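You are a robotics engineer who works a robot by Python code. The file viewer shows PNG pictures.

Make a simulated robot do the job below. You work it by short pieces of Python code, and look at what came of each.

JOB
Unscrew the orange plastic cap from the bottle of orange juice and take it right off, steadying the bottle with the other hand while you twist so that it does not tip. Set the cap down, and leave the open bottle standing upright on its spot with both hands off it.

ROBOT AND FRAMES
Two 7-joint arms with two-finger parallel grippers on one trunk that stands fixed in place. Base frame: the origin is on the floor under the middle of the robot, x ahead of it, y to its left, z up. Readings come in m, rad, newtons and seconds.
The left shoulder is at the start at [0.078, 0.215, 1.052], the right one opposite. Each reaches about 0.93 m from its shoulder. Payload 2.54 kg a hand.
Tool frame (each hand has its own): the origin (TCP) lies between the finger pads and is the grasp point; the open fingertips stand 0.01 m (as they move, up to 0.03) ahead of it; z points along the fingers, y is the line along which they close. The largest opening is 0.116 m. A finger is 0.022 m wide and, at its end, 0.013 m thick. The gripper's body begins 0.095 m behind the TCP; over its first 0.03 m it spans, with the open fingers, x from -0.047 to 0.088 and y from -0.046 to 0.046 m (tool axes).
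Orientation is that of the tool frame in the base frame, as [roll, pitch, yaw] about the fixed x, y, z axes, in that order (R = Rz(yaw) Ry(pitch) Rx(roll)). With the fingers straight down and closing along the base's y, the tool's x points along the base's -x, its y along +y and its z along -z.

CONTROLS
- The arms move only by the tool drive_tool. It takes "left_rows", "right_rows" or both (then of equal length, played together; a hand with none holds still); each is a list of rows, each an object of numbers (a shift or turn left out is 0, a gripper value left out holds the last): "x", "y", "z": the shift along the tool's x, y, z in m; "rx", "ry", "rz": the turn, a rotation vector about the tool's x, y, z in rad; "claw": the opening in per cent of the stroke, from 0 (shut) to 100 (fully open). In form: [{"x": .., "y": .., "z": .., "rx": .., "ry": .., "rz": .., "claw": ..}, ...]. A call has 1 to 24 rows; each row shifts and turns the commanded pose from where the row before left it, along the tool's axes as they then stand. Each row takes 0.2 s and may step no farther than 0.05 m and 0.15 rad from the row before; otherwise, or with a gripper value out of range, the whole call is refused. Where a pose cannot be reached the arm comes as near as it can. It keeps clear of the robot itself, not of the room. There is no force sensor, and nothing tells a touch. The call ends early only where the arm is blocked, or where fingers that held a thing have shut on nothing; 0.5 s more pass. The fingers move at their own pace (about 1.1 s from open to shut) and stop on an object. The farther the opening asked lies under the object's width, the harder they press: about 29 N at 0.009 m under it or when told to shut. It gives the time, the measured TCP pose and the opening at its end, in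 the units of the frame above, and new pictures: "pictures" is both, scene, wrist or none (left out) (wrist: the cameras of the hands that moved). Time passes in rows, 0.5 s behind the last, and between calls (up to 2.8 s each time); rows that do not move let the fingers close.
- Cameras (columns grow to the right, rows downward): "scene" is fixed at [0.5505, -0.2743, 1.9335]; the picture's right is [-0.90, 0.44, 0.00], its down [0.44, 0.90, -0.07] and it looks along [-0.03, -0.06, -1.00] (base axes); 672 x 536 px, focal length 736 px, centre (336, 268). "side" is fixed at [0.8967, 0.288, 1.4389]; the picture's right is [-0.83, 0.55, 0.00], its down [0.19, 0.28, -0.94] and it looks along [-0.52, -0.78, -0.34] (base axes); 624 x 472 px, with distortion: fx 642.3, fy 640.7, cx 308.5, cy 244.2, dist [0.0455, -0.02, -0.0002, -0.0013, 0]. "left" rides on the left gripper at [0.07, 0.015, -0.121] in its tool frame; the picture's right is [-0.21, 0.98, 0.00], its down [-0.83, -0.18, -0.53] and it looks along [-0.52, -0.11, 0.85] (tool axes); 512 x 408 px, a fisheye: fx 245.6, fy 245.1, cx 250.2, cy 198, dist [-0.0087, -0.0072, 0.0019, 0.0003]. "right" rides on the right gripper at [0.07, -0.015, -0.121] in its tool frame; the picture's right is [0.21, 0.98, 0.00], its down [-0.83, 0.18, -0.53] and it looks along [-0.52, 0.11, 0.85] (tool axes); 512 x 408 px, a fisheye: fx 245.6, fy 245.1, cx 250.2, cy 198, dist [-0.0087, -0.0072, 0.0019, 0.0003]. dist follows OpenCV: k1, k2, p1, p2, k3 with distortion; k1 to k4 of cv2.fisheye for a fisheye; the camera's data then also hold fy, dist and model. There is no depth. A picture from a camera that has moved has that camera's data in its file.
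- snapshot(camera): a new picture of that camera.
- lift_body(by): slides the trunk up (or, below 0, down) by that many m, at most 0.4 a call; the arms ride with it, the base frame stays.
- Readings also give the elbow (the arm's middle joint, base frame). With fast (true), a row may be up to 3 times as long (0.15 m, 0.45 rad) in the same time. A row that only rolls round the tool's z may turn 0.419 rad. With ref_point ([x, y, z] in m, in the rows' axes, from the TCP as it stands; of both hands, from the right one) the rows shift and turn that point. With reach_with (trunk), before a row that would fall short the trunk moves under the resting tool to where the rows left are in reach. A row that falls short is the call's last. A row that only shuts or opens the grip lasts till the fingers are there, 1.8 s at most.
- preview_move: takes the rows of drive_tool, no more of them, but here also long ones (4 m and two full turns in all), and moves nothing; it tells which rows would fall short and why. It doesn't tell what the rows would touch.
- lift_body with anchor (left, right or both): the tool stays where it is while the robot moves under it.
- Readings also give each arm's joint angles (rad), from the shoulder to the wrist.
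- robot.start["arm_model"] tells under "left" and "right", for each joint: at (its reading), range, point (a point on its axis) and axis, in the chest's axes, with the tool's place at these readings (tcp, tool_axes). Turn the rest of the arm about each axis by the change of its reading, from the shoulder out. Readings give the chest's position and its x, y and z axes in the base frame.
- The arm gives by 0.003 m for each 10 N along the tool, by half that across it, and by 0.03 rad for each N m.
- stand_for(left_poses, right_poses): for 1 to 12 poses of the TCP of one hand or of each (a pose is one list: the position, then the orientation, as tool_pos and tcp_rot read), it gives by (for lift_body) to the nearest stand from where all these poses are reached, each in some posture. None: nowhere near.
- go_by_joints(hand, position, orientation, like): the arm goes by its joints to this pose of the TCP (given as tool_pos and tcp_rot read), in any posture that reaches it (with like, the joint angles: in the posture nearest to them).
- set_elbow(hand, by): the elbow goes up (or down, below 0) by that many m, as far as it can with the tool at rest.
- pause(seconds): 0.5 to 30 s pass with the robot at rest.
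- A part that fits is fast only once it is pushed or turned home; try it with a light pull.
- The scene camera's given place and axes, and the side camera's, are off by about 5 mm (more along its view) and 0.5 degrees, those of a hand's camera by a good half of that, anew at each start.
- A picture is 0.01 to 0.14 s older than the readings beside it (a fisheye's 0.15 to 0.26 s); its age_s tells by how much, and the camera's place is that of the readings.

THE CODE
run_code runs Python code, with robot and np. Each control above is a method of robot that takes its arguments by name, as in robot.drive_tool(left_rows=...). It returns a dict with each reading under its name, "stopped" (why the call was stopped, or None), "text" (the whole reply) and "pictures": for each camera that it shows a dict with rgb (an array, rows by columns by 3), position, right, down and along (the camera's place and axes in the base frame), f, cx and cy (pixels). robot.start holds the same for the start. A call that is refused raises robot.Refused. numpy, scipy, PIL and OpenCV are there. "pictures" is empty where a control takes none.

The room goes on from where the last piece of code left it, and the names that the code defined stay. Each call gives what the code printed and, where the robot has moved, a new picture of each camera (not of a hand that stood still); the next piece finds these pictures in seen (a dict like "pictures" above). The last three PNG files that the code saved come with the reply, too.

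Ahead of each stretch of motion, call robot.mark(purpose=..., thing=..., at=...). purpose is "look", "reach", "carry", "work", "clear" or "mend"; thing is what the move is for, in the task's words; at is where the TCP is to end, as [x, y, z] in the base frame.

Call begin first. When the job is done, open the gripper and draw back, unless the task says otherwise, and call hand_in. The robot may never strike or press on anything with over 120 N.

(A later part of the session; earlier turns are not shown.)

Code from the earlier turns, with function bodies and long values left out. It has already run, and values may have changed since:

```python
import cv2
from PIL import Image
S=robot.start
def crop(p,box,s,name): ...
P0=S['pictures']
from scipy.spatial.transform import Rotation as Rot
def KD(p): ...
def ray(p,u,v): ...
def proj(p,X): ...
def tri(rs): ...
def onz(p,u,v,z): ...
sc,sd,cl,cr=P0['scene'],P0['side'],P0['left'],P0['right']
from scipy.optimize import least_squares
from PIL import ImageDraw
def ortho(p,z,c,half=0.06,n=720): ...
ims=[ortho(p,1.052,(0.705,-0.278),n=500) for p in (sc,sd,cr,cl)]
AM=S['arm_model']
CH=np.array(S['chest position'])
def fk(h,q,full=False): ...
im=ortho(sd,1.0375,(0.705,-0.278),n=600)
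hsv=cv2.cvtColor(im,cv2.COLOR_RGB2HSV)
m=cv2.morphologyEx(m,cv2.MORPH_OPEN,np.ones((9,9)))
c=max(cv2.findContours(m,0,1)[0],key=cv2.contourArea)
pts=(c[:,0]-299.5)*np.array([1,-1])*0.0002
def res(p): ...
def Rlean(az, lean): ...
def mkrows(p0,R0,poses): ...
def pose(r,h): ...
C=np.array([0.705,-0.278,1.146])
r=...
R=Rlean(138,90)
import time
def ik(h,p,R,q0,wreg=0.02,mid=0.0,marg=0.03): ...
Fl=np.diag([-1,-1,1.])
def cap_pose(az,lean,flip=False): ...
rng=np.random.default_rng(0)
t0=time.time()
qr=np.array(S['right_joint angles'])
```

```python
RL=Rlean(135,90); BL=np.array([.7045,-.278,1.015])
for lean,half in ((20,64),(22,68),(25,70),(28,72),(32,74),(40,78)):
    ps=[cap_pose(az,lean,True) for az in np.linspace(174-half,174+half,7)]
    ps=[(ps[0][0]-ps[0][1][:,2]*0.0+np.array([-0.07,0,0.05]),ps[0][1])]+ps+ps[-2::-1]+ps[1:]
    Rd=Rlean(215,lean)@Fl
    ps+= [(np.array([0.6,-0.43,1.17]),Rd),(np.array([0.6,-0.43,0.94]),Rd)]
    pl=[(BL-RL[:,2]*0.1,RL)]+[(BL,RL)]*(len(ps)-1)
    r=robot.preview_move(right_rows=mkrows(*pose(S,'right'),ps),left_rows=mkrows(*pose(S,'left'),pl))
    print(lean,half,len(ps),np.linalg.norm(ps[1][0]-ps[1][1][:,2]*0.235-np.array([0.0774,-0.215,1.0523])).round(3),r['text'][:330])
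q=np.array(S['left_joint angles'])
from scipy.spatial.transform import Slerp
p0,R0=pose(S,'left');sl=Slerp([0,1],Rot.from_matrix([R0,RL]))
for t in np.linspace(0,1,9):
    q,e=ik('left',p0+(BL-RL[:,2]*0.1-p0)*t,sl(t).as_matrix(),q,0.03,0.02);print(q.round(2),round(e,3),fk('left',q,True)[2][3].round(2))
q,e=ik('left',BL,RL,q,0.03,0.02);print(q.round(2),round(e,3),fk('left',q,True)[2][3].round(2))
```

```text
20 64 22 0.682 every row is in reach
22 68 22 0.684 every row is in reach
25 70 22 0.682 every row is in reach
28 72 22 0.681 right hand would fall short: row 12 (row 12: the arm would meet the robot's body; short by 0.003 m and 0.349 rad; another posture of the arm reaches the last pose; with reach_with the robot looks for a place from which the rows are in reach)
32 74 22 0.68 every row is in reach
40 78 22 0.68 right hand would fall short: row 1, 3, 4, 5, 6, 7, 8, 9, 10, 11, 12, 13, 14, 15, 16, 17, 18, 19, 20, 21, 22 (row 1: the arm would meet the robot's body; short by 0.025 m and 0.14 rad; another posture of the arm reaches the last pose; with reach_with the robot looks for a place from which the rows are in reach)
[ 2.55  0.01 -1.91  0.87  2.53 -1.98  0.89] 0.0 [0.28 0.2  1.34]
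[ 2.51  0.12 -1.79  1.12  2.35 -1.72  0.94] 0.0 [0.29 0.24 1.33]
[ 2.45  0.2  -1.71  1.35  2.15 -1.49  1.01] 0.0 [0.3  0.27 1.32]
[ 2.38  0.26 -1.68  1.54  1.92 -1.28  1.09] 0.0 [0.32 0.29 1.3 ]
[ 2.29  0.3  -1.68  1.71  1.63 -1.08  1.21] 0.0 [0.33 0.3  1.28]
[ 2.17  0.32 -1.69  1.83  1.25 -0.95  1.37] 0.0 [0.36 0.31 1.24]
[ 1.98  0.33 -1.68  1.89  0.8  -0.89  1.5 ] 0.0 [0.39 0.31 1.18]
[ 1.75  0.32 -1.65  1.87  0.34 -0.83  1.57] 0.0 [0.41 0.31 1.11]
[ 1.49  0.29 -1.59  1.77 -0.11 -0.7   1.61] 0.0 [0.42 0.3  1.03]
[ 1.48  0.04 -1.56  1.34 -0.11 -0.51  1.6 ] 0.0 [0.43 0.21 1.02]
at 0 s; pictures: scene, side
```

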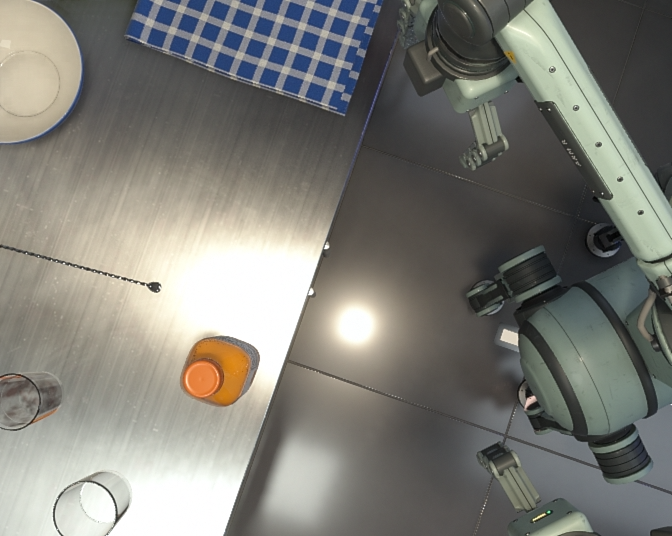

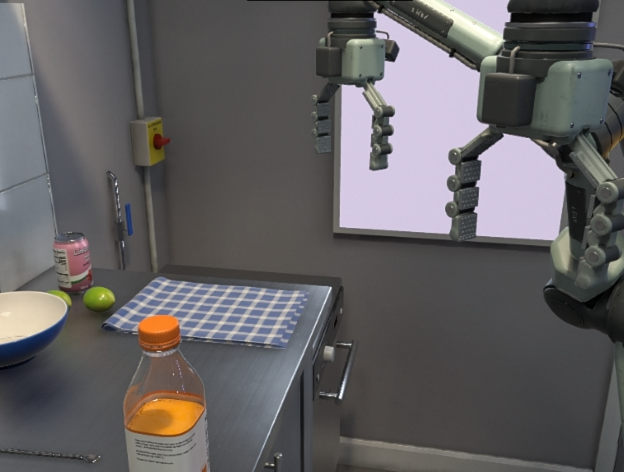

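```python
Rdown=np.diag([-1,1,-1.])
cmd={'left':(np.array(S['left_tool_pos']),Rdown),'right':(np.array(S['right_tool_pos']),Rdown)}
def ease(t,a=0.25):
    t=np.clip(t,0,1);v=1/(1-a)
    return v*t*t/(2*a) if t<a else (1-v*(1-t)**2/(2*a) if t>1-a else v*(t-a/2))
def line(A,B,n,claw=None,N=None):
    sl=Slerp([0,1],Rot.from_matrix([A[1],B[1]]));out=[]
    for i in range(1,(N or n)+1):
        s=ease(i/n); c=None if claw is None else claw[0]+(claw[1]-claw[0])*s
        out.append((A[0]+(B[0]-A[0])*s,sl(s).as_matrix(),c))
    return out
log=[]
def go(left=None,right=None,pictures=None,check=True):
    global last
    kw={}
    if left: kw['left_rows']=mkrows(*cmd['left'],left)
    if right: kw['right_rows']=mkrows(*cmd['right'],right)
    if check:
        t=robot.preview_move(**kw)['text']
        if 'every row is in reach' not in t: print('PREVIEW',t); raise RuntimeError('not in reach')
    if pictures: kw['pictures']=pictures
    r=robot.drive_tool(**kw); last=r; log.append(r)
    if left: cmd['left']=(np.array(left[-1][0]),left[-1][1])
    if right: cmd['right']=(np.array(right[-1][0]),right[-1][1])
    print('t',r['clock'],'stopped',r['stopped'],'chest',r.get('chest position'))
    for h in('left','right'):
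        p,R=pose(r,h)
        print(' ',h,p,'err',(p-cmd[h][0]).round(4),Rot.from_matrix(R@cmd[h][1].T).as_rotvec().round(3),'w',r[h+'_grip_width'],r[h+'_joint angles'])
    if r['stopped']: print(r['text']); raise RuntimeError('stopped')
    return r
LEAN=24;AZ0=106;AZ1=242
pg,Rg=cap_pose(AZ0,LEAN,True);u=np.array([np.cos(np.radians(AZ0)),np.sin(np.radians(AZ0)),0])
hov=pg+np.array([-0.016,0,0.035])+0.022*u
robot.mark(purpose='reach',thing='bottle of orange juice (left hand) and its cap (right hand)',at=BL.tolist())
r=go(left=line(cmd['left'],(BL-RL[:,2]*0.075,RL),19,N=22),right=line(cmd['right'],(hov,Rg),22,(100,54)))
```

```text
t 5.0 stopped None chest [0.0474, 0.0, 1.0518]
  left [ 0.6519 -0.2268  1.0156] err [ 0.0004 -0.0018  0.0006] [-0.002 -0.002  0.   ] w 0.1161 [1.778, 0.176, -1.911, 1.669, -0.211, -0.709, 2.07]
  right [ 0.6817 -0.25    1.1936] err [ 0.0008 -0.0002  0.0002] [ 0.001 -0.003 -0.001] w 0.062 [2.271, -0.271, 2.241, 0.476, 0.483, 1.784, 1.051]
at 5 s; pictures: scene, right, left, side
```

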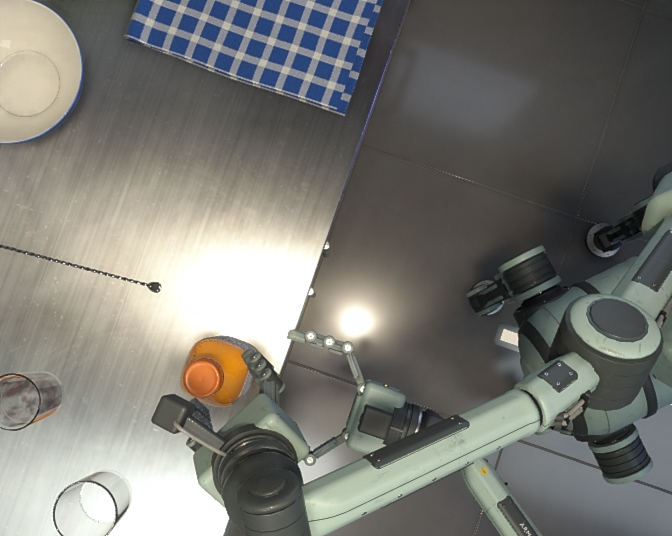

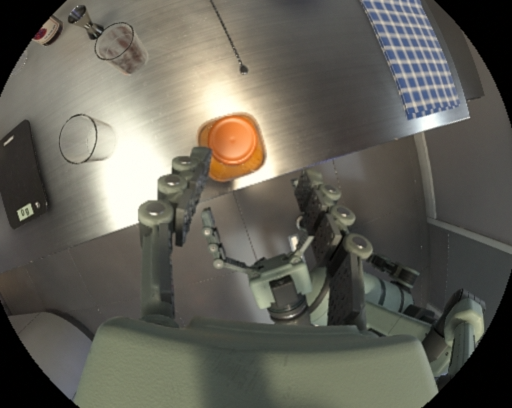

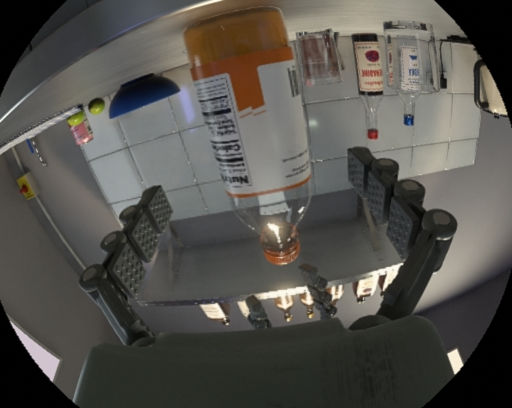

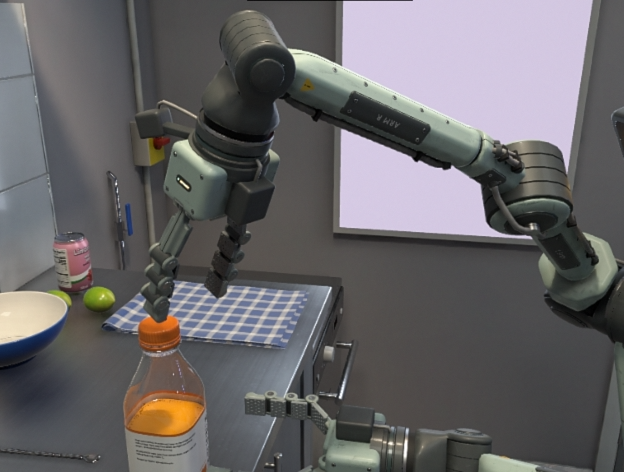

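```python
P1=dict(seen); r1=last
for k in('left','right'): print(k,{a:b for a,b in P1[k].items() if a in('position','along','age_s')})
def view(p,box,s,pts=(),lines=(),gain=1.0):
    im=Image.fromarray(np.clip(np.asarray(p['rgb'])*gain,0,255).astype(np.uint8)).crop(box)
    im=im.resize((im.width*s,im.height*s),Image.BICUBIC);d=ImageDraw.Draw(im)
    T=lambda X:(proj(p,X)+.5-np.array(box[:2]))*s
    for X in pts:
        a,b=T(X)[0]; d.ellipse([a-2,b-2,a+2,b+2],fill=(255,0,0))
    for L in lines: d.line([tuple(x) for x in T(L)],fill=(0,255,0))
    return im
def circ(c,r):
    t=np.linspace(0,2*np.pi,61);return np.array(c)+np.stack([r*np.cos(t),r*np.sin(t),0*t],1)
def pads(r,h,ext):
    p,R=pose(r,h);w=r[h+'_grip_width']/2
    return [np.array([p+R@np.array(v) for v in([.011,s*w,ext-.02],[.011,s*w,ext],[-.011,s*w,ext],[-.011,s*w,ext-.02])]) for s in(-1,1)]
def sq(c,z,a=0.0365,n=3.3,yaw=45):
    t=np.linspace(0,2*np.pi,81);rr=a/(abs(np.cos(t))**n+abs(np.sin(t))**n)**(1/n);t=t+np.radians(yaw)
    return np.stack([c[0]+rr*np.cos(t),c[1]+rr*np.sin(t),0*t+z],1)
Ls=[circ(C,.02),circ(C-[0,0,.015],.02)]+pads(r1,'right',0.027)+pads(r1,'left',0.01)
view(P1['right'],(170,100,350,240),6,lines=Ls+[sq(C,1.045)]).save('a.png')
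view(P1['side'],(120,250,290,430),6,lines=Ls).save('b.png')
view(P1['left'],(130,0,390,330),4,lines=Ls+[sq(C,1.045),sq(C,.92)],gain=1.6).save('c.png')
```

```text
left {'position': array([ 0.5764, -0.1313,  0.944 ]), 'along': array([ 0.5178, -0.676 ,  0.5244]), 'age_s': 0.18}
right {'position': array([ 0.7009, -0.2609,  1.332 ]), 'along': array([-0.1431,  0.0944, -0.9852]), 'age_s': 0.202}
at 5 s; pictures: a.png, b.png, c.png
```

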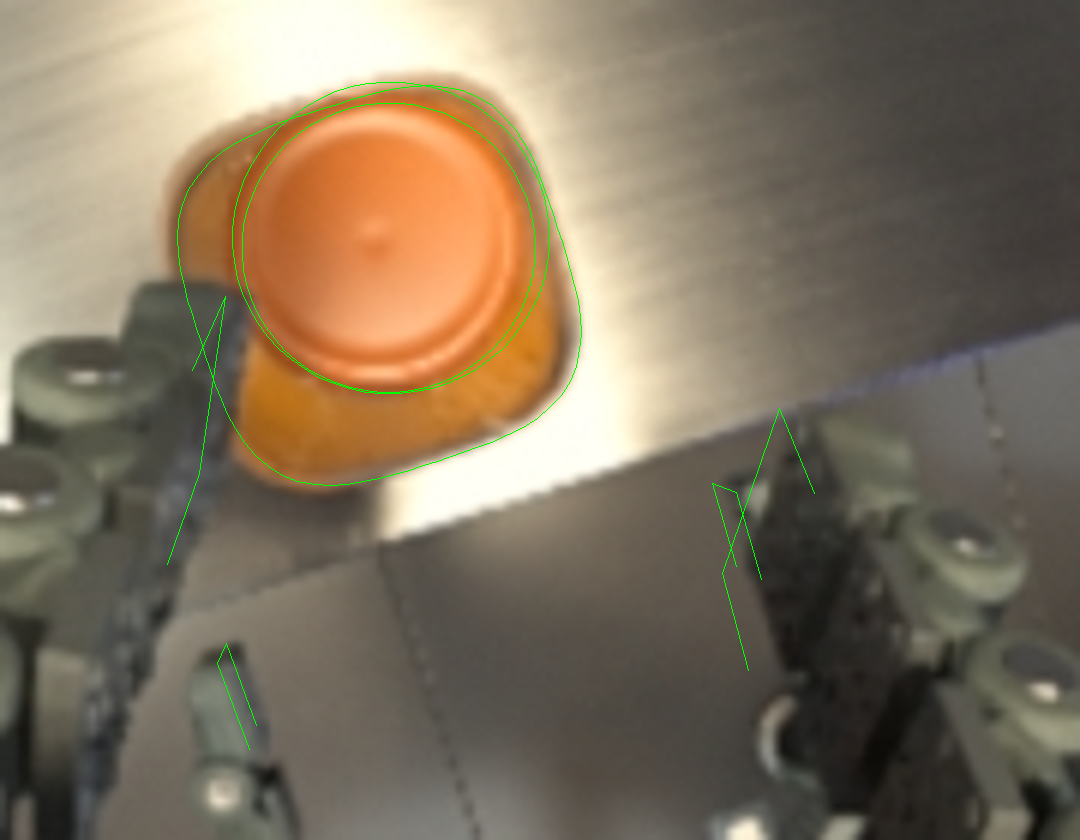

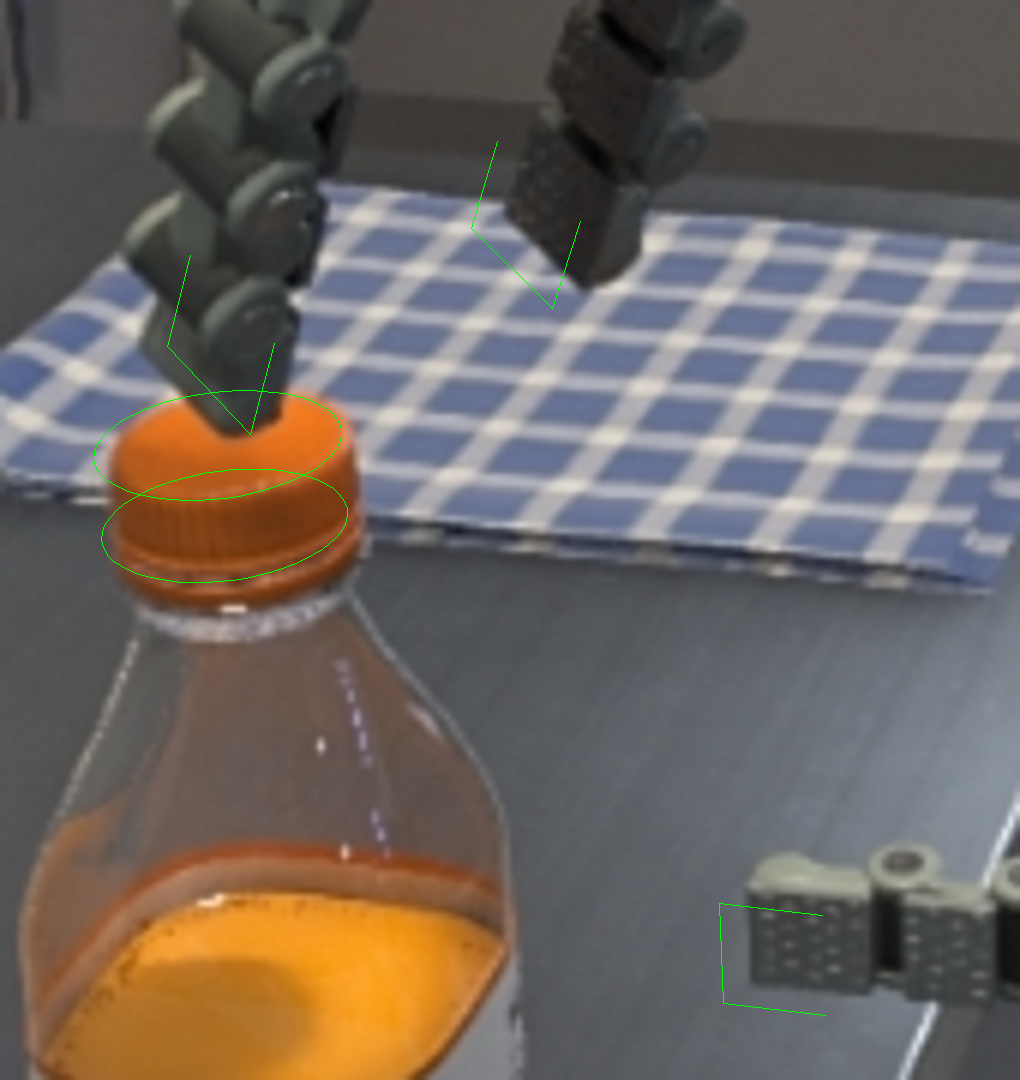

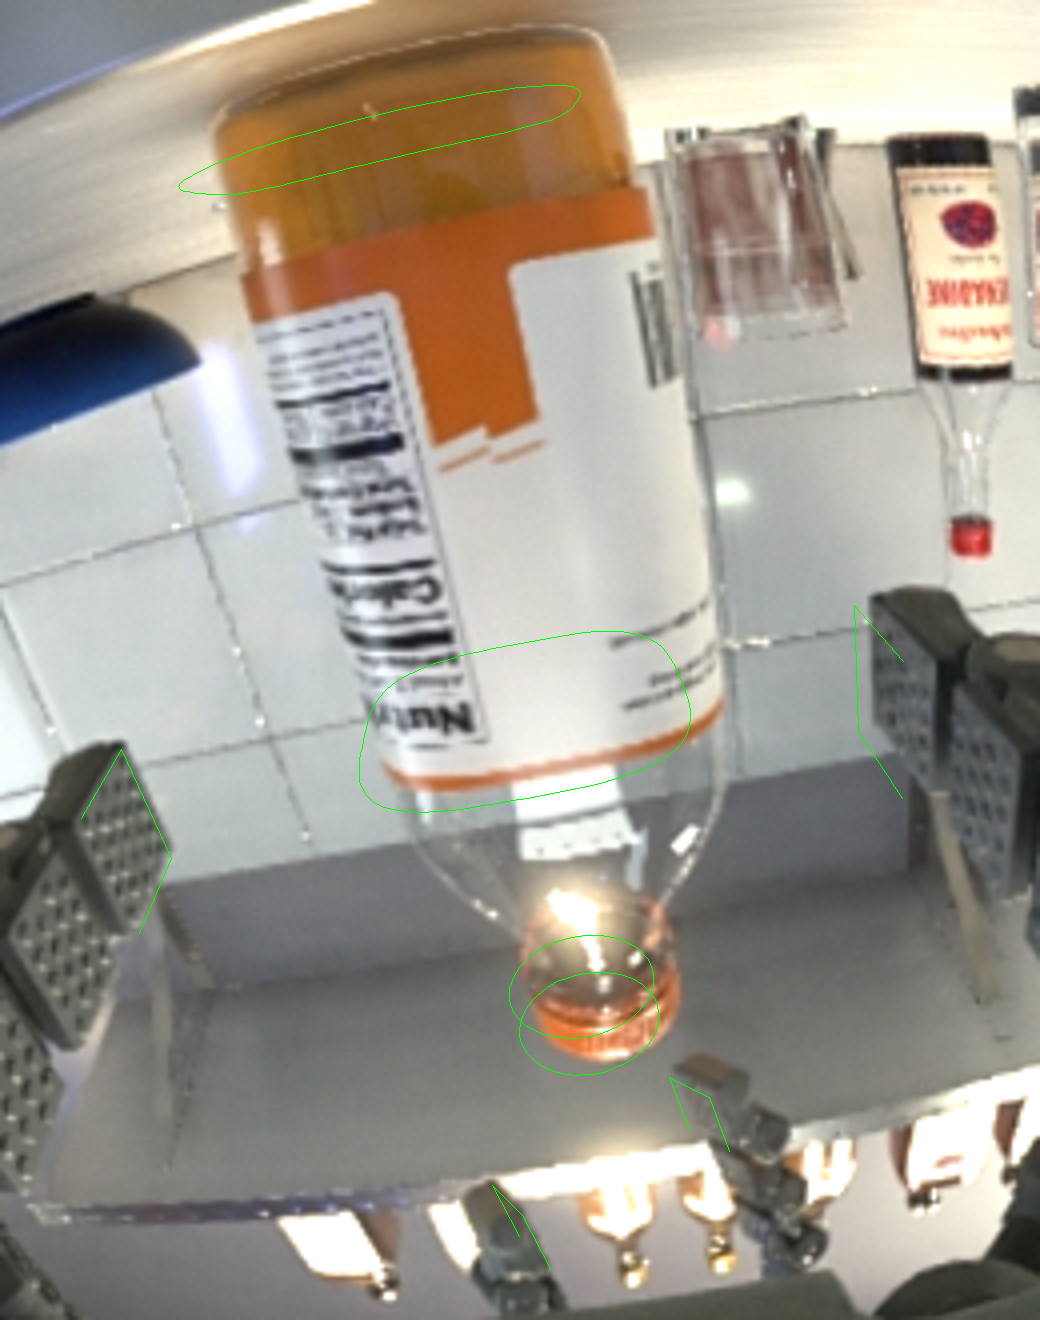

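```python
def tiles(items,half=14,s=12,cols=4):
    W=2*half*s; n=len(items); im=Image.new('RGB',(W*cols,W*((n+cols-1)//cols)))
    for i,(p,u,v,g) in enumerate(items):
        t=view(p,(u-half,v-half,u+half,v+half),s,gain=g); ImageDraw.Draw(t).text((3,3),str(i),fill=(255,0,0)); im.paste(t,((i%cols)*W,(i//cols)*W))
    return im
IT=[(P1['right'],205,162,2.2),(P1['right'],302,182,2.2),(P1['right'],243,68,1),(P1['right'],408,116,1.3),
(P0['right'],160,162,1.8),(P0['right'],346,203,1.8),(P0['right'],218,249,1),(P0['right'],190,112,1),
(P1['left'],164,200,2.2),(P1['left'],352,163,2.2),(P1['scene'],296,336,1.3),(P1['scene'],252,358,1.5),
(P1['scene'],155,287,1),(P1['scene'],343,110,1.3),(P1['side'],92,458,1.5),(P1['side'],285,345,1.5)]
tiles(IT,18,9).save('a.png')
view(P1['left'],(250,220,310,280),14).save('b.png')
```

```text
at 5 s; pictures: a.png, b.png
```

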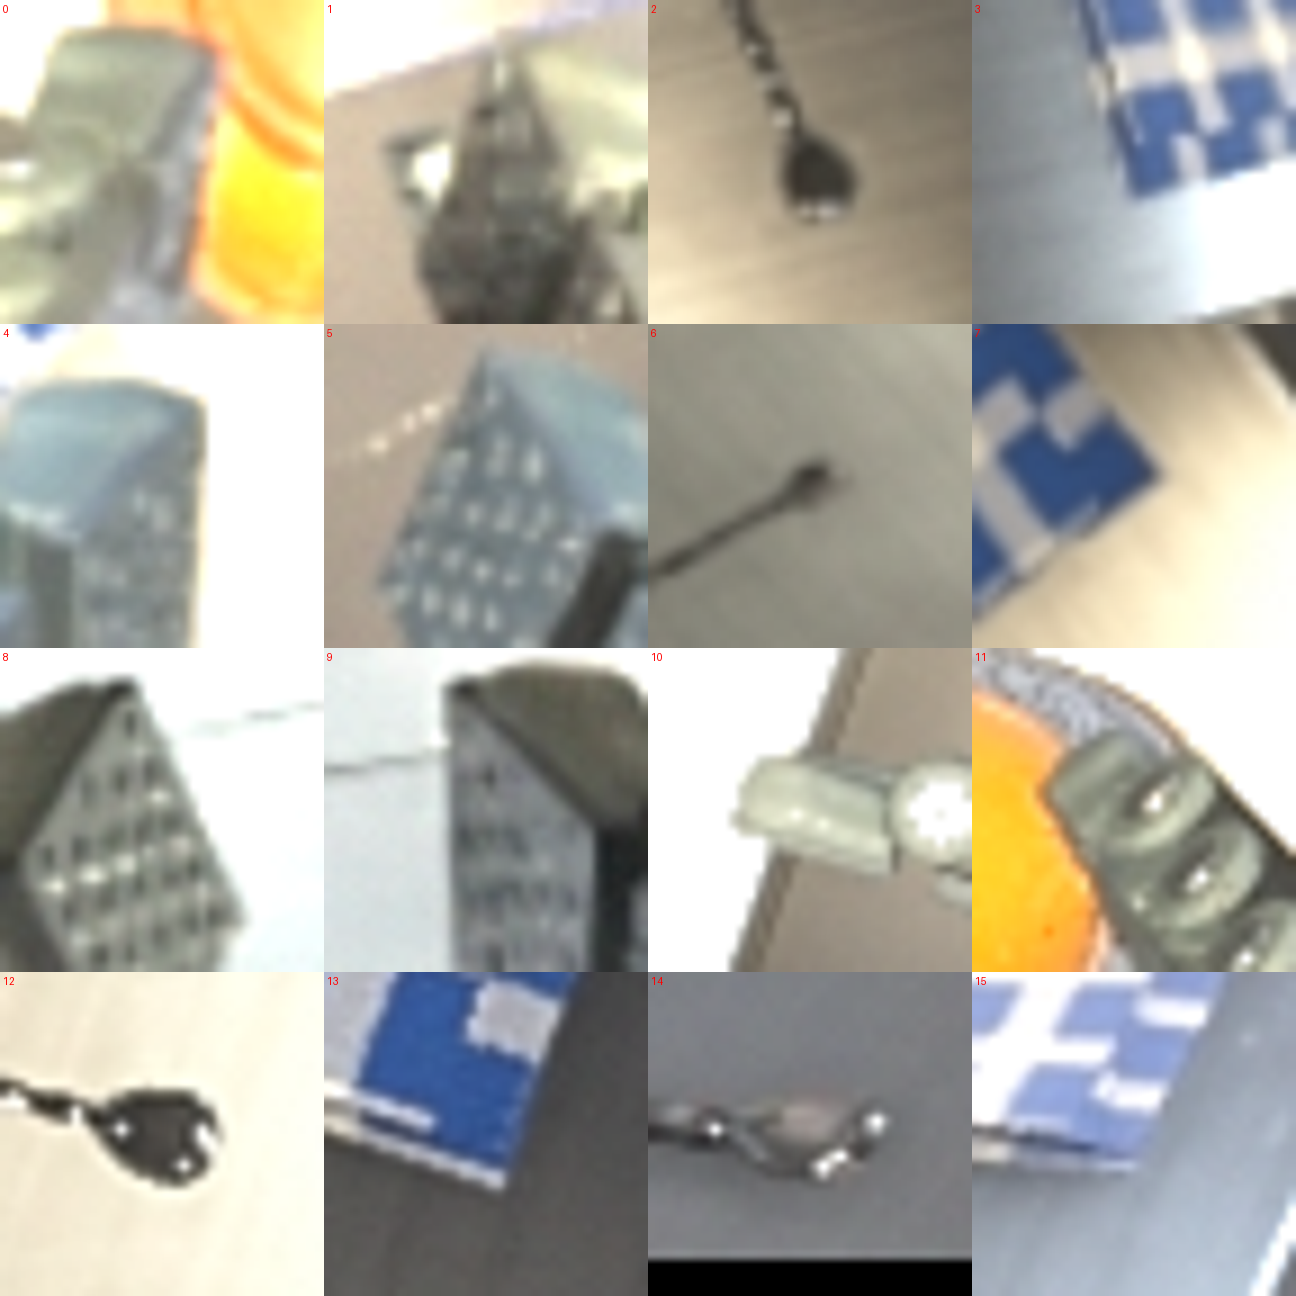

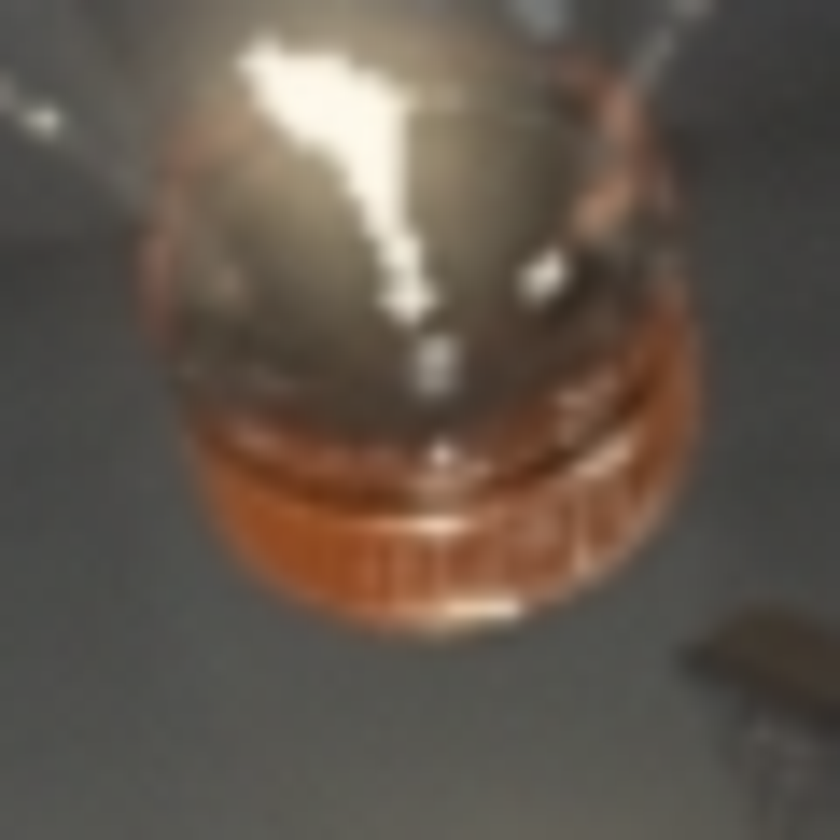

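```python
def tp(i,x,y): return (IT[i][1]-18+x/9-.5,IT[i][2]-18+y/9-.5)
def cp(box,s,x,y): return (box[0]+x/s-.5,box[1]+y/s-.5)
ST=[(P0,S),(P1,r1)]
# (state, camera, feature, uv, sigma)
OB=[(1,'right',('f','right',1,-1),tp(0,222,45),.8),(1,'right',('f','right',-1,-1),tp(0,195,285),1.5),
(1,'right',('f','right',1,1),tp(1,173,32),.8),(1,'right',('f','right',-1,1),tp(1,91,250),1),
(0,'right',('f','right',1,-1),tp(4,210,76),.8),(0,'right',('f','right',1,1),tp(5,158,21),.8),(0,'right',('f','right',-1,1),tp(5,51,261),.8),
(1,'left',('f','left',1,-1),tp(8,134,28),.8),(1,'left',('f','left',-1,-1),tp(8,249,272),.8),(1,'left',('f','left',1,1),tp(9,120,32),.8),(1,'left',('f','left',-1,1),cp((130,0),4,873,732),1.2),
(1,'scene',('f','left',-1,-1),tp(10,80,177),1),(1,'scene',('f','right',1,1),tp(11,71,144),1),
(1,'side',('f','right',1,1),cp((120,250),6,503,213),.8),(1,'side',('f','right',-1,1),cp((120,250),6,585,293),.8),
(1,'side',('f','left',-1,-1),cp((120,250),6,749,891),.8),(1,'side',('f','left',1,-1),cp((120,250),6,752,986),.8),
(0,'side',('f','right',-1,-1),cp((300,0),4,73,614),1),(0,'side',('f','right',1,-1),cp((300,0),4,122,607),1),
(0,'side',('f','left',-1,-1),cp((300,0),4,638,966),1),(0,'side',('f','left',1,-1),cp((300,0),4,703,950),1),
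(1,'left',('f','right',1,-1),cp((250,220),14,675,660),1),
(1,'right','spoon',tp(2,172,180),.7),(0,'right','spoon',tp(6,167,158),.8),(1,'scene','spoon',tp(12,165,165),.7),(1,'side','spoon',tp(14,167,163),1.2),
(1,'right','towel',tp(3,160,203),.7),(0,'right','towel',tp(7,193,148),.7),(1,'scene','towel',tp(13,179,213),.8),(1,'side','towel',tp(15,168,193),1),
(1,'right','cap',cp((170,100),6,376,237),.5),(0,'scene','cap',cp((160,310),7,288,484),.5),(0,'side','cap',cp((100,300),6,352,141),.7),
(1,'left',('capd',-0.003),cp((250,220),14,447,450),1.2)]
CN=['scene','side','left','right']
def corr(p,c):
    M=np.stack([p['right'],p['down'],p['along']],1); M2=M@Rot.from_rotvec(c[3:]).as_matrix()
    q=dict(p);q['position']=p['position']+M@c[:3];q['right'],q['down'],q['along']=M2.T;return q
FN={'cap':C,'spoon':[.753,-.419,.915],'towel':[.412,-.519,.915]}
def unpack(x): return {k:x[6*i:6*i+6] for i,k in enumerate(CN)},x[24:28],{k:x[28+3*i:31+3*i] for i,k in enumerate(FN)}
def resid(x):
    cc,g,F=unpack(x);out=[]
    for st,cam,ft,uv,sg in OB:
        P,r=ST[st]
        if ft[0]=='f' and not isinstance(ft,str):
            p,R=pose(r,ft[1]);w=r[ft[1]+'_grip_width'];X=p+R@np.array([ft[2]*g[2],ft[3]*(w/2+g[3]),g[0] if w>0.11 else g[1]])
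        elif ft[0]=='capd': X=F['cap']+[0,0,ft[1]]
        else: X=F[ft]
        out+=list((proj(corr(P[cam],cc[cam]),X)[0]-uv)/sg)
    for k in CN:
        f=1 if k in('scene','side') else .55
        out+=list(cc[k]/(np.array([.004,.004,.007,.006,.006,.006])*f))
    out+=[(g[0]-.01)/.002,(g[2]-.011)/.001,g[3]/.001]
    return np.array(out)
x0=np.r_[np.zeros(24),.01,.027,.011,0,np.concatenate([np.array(v) for v in FN.values()])]
r=least_squares(resid,x0,x_scale=0.003);cc,g,F=unpack(r.x)
print(cc,g,F,sep='\n');print(r.fun[:2*len(OB)].reshape(-1,2).round(1).tolist())
print(np.sqrt(np.diag(np.linalg.inv(r.jac.T@r.jac)))[24:])
def cal(P): return {k:corr(P[k],cc[k]) for k in P}
Q=cal(P1);C1=F['cap']
Ls=[circ(C1-[0,0,.002],.02),circ(C1-[0,0,.015],.02)]+pads(r1,'right',g[1])+pads(r1,'left',g[0])
view(Q['right'],(170,100,350,240),6,lines=Ls+[sq(C1,1.045)]).save('a.png')
view(Q['side'],(120,250,290,430),6,lines=Ls+[sq(C1,1.035)]).save('b.png')
view(Q['left'],(130,0,390,330),4,lines=Ls+[sq(C1,1.035),sq(C1,.91)],gain=1.6).save('c.png')
```

```text
{'scene': array([-0.0007,  0.0019, -0.0045, -0.0024,  0.0021, -0.0002]), 'side': array([-0.0043,  0.0013, -0.0051, -0.0011,  0.0007,  0.0016]), 'left': array([-0.0013,  0.002 ,  0.0003,  0.0008, -0.0006, -0.0023]), 'right': array([-0.002 , -0.    , -0.0049, -0.0024, -0.0005,  0.0012])}
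[0.0089 0.0283 0.0108 0.0007]
{'cap': array([ 0.7091, -0.2764,  1.1463]), 'spoon': array([ 0.7584, -0.4201,  0.912 ]), 'towel': array([ 0.4138, -0.5221,  0.9122])}
[[-0.6, 0.9], [-1.2, 1.4], [-1.6, 0.7], [-1.2, 2.2], [1.0, -2.5], [1.4, -0.6], [1.2, -1.4], [0.2, 0.6], [-0.7, 0.6], [0.1, 0.9], [0.1, -2.1], [0.4, 1.1], [-1.0, 0.2], [-0.4, 1.6], [-0.9, 1.1], [0.4, -1.1], [0.5, -0.6], [0.8, 0.3], [0.7, 0.3], [-0.1, -0.2], [0.5, -0.6], [0.4, -0.1], [-0.2, -0.2], [0.3, -0.4], [0.1, -0.0], [-0.1, -0.2], [-0.1, 0.6], [0.3, 0.1], [-0.0, -0.5], [-0.6, 0.0], [-0.2, 0.6], [0.3, -0.3], [-0.6, -0.7], [-0.3, -1.3]]
[0.0007 0.0008 0.0002 0.0003 0.0004 0.0005 0.0009 0.0009 0.0013 0.002  0.0012 0.0015 0.0021]
at 5 s; pictures: a.png, b.png, c.png
```

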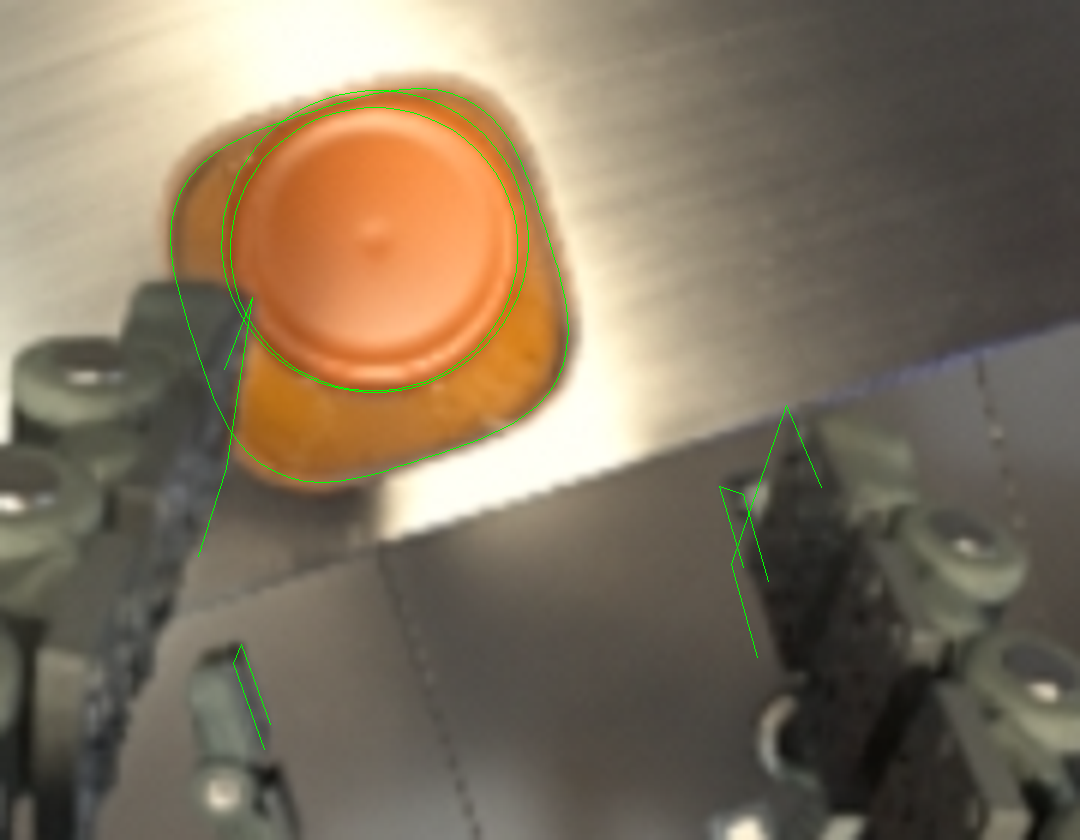

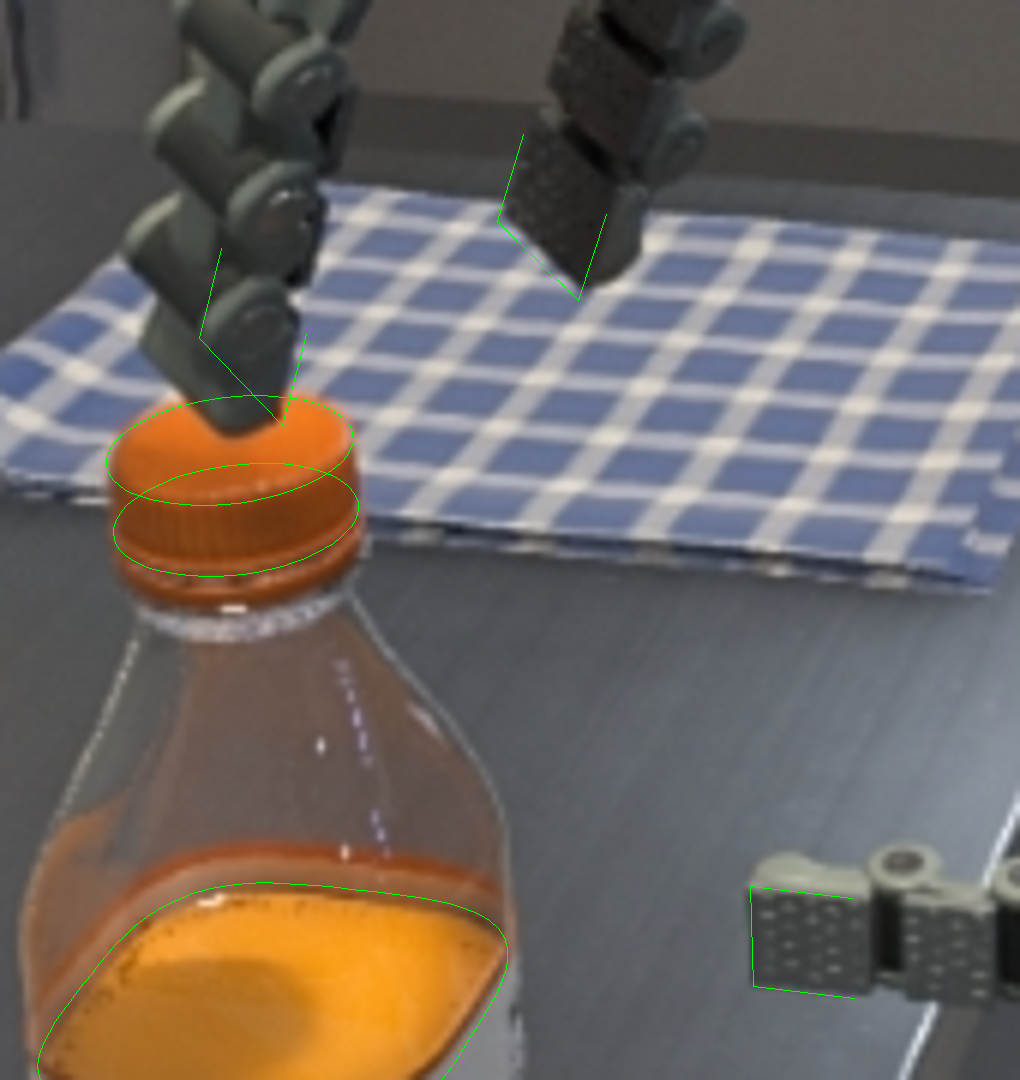

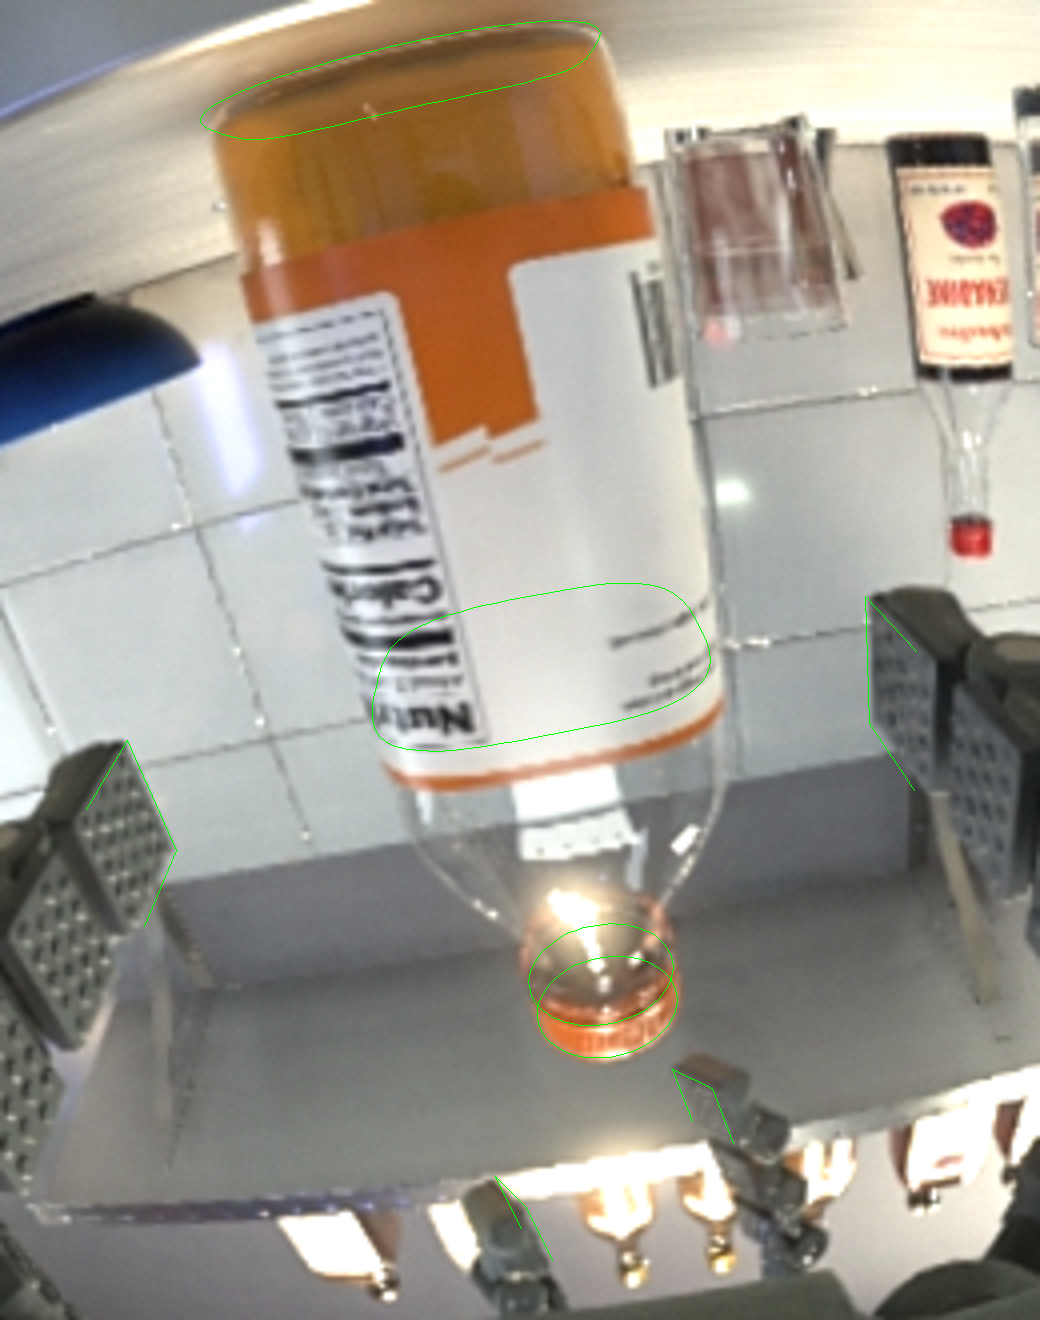

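```python
AX=np.array([0.7094,-0.2762]); ZC=1.1325
def cap_pose2(az,dz=0.0,ax=None,lean=None):
    ax=AX if ax is None else ax; lean=lean or LEAN
    R=Rlean(az,lean)@Fl
    zc=ZC+dz+0.007*np.sin(np.radians(lean))
    return np.array([ax[0],ax[1],zc])-R@np.array([-0.004,0,0.0295]),R
for ln in(24,25,26):
  for az in(106,242):
    p,R=cap_pose2(az,0.004,lean=ln);print(ln,az,p,np.linalg.norm(p-R[:,2]*0.235-np.array([0.0774,-0.215,1.0518])))
BL=np.array([0.7096,-0.276,1.015])-RL[:,2]*0.005
robot.mark(purpose='reach',thing='bottle of orange juice',at=BL.tolist())
ps=line(cmd['left'],(BL+[-0.0002,0.0009,0],RL),6)
ps=[(p,R,c) for (p,R,_),c in zip(ps,(100,100,96,90,84,78))]
r=go(left=ps)
```

```text
24 106 [ 0.7071 -0.2682  1.1679] 0.6891782367478567
24 242 [ 0.7055 -0.2836  1.1679] 0.6877233552982254
25 106 [ 0.707  -0.2677  1.1679] 0.6875641363746929
25 242 [ 0.7052 -0.284   1.1679] 0.6860464166679163
26 106 [ 0.7068 -0.2672  1.1678] 0.6859470093370538
26 242 [ 0.705  -0.2844  1.1678] 0.6843666061607036
t 6.5 stopped None chest [0.0474, 0.0, 1.0527]
  left [ 0.7066 -0.2731  1.0155] err [ 0.0007 -0.0015  0.0005] [-0.003 -0.001  0.001] w 0.0903 [1.717, 0.019, -1.88, 1.344, -0.237, -0.546, 2.091]
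  right [ 0.6816 -0.25    1.1938] err [ 0.0007 -0.0002  0.0004] [ 0.    -0.005 -0.002] w 0.062 [2.271, -0.274, 2.241, 0.485, 0.483, 1.78, 1.051]
at 7 s; pictures: scene, left, side
```

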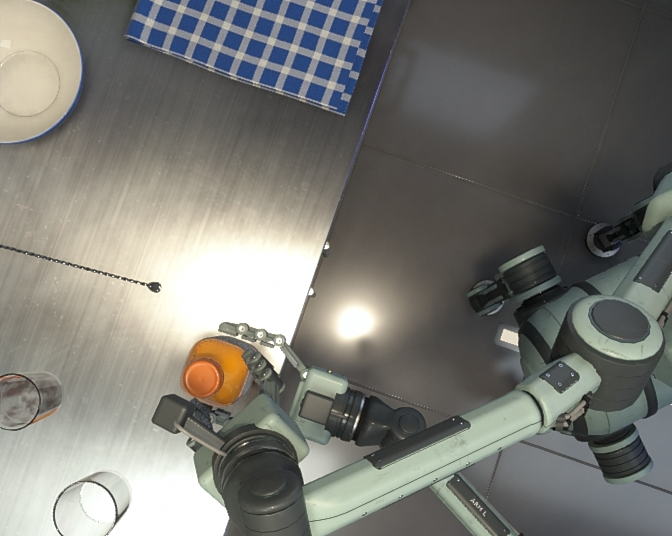

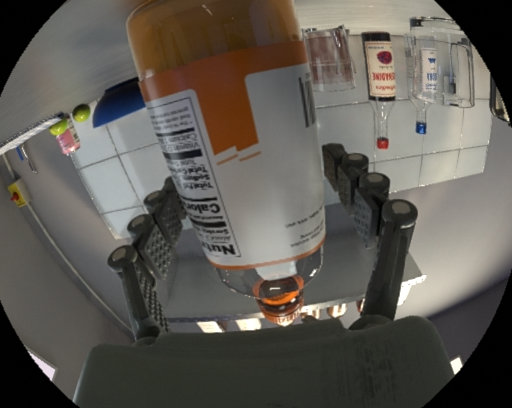

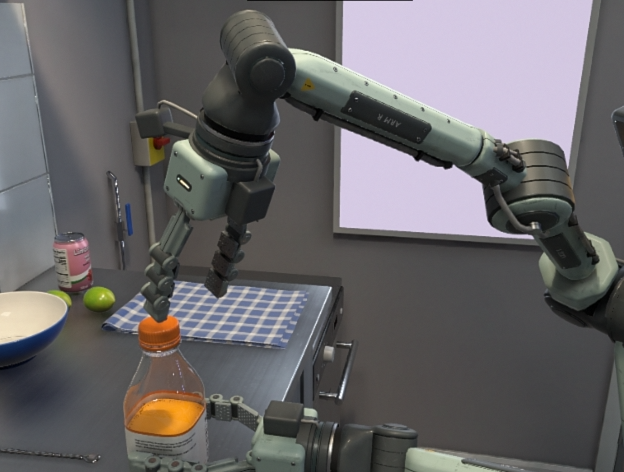

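```python
P2=dict(seen);r2=last
P2['right']=robot.snapshot(camera='right')['pictures']['right']
Q=cal(P2);C1=np.r_[AX,1.147]
Ls=[circ(C1-[0,0,.002],.0204),circ(C1-[0,0,.0145],.0204)]+pads(r2,'left',.02)
view(Q['right'],(170,80,350,220),6,lines=Ls+[sq(C1,1.045)]).save('a.png')
view(Q['left'],(90,0,430,330),3,lines=Ls+[sq(C1,1.015),sq(C1,.96)],gain=1.6).save('c.png')
```

```text
at 7 s; pictures: a.png, c.png
```

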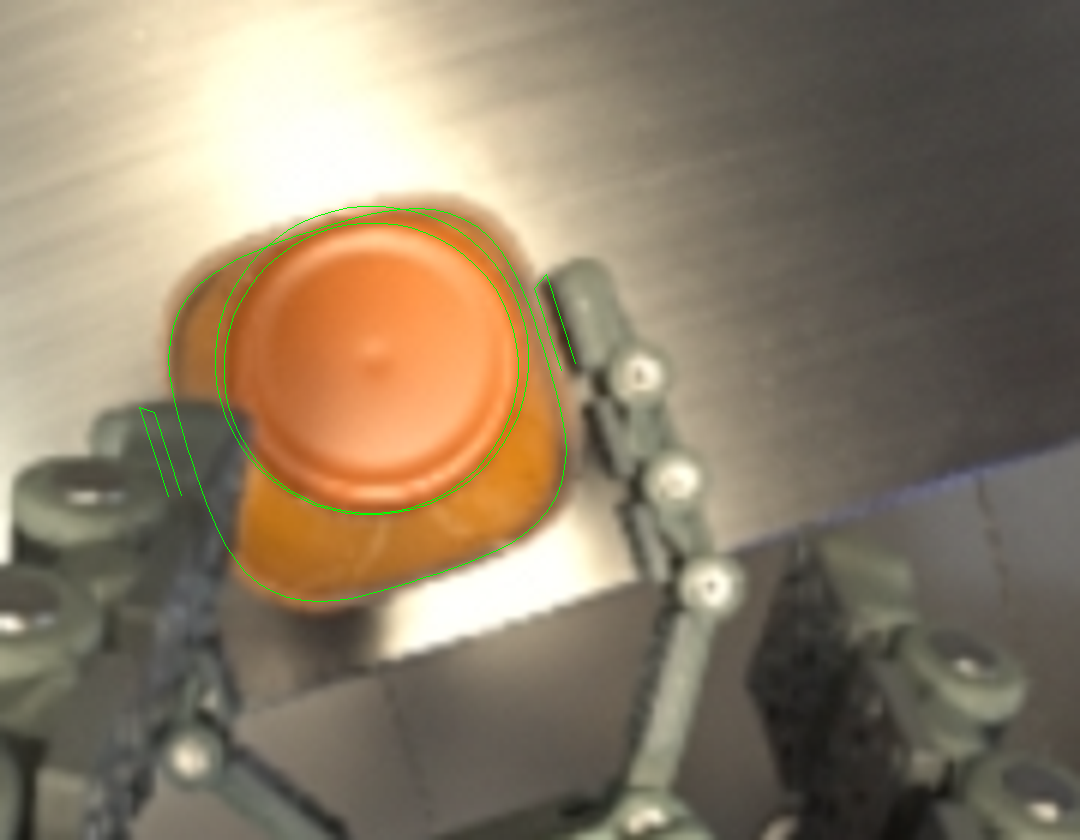

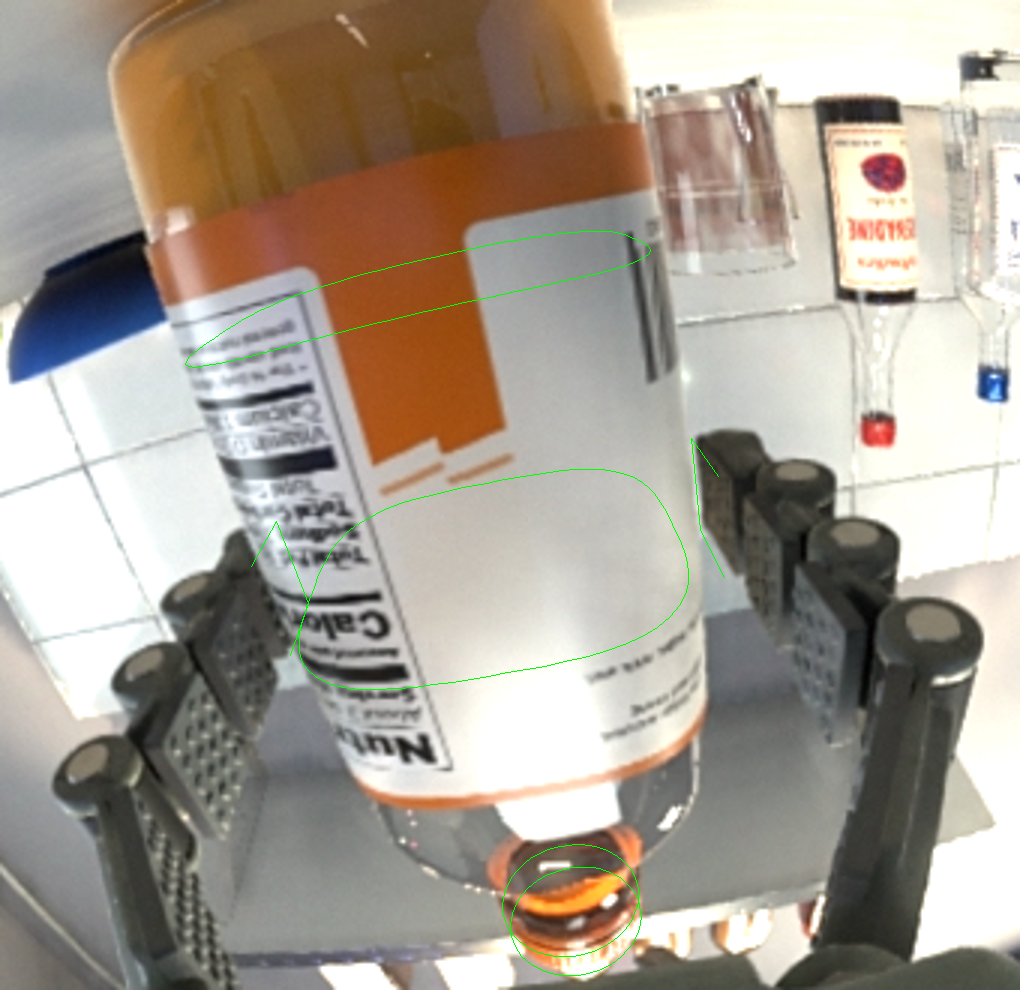

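```python
LEAN=26;AZ0=107;AZ1=243
AX=np.array([0.7092,-0.2764])
offR=np.array([0.0007,-0.0002,0.0003])   # measured minus commanded
pg,Rg=cap_pose2(AZ0)
robot.mark(purpose='reach',thing='orange plastic cap (left hand grips the bottle)',at=pg.tolist())
pr=line(cmd['right'],(pg-offR,Rg),6)
z0=cmd['right'][0][2]
pr=[(np.r_[p[:2],z0+(pg[2]-offR[2]-z0)*s],R,None) for (p,R,_),s in zip(pr,(0.04,0.17,0.38,0.65,0.89,1))]
pl=[(cmd['left'][0],cmd['left'][1],c) for c in(74,70,67,63,58,54)]
r=go(left=pl,right=pr)
```

```text
t 8.1 stopped None chest [0.0474, 0.0, 1.0525]
  left [ 0.7074 -0.2716  1.0163] err [ 0.0015 -0.      0.0013] [-0.002 -0.002 -0.003] w 0.0725 [1.731, 0.017, -1.897, 1.347, -0.243, -0.552, 2.117]
  right [ 0.7063 -0.2689  1.1634] err [ 0.0005 -0.0016 -0.0001] [-0.001 -0.001 -0.005] w 0.062 [2.199, -0.248, 2.222, 0.456, 0.475, 1.714, 1.045]
at 8 s; pictures: scene, right, left, side
```

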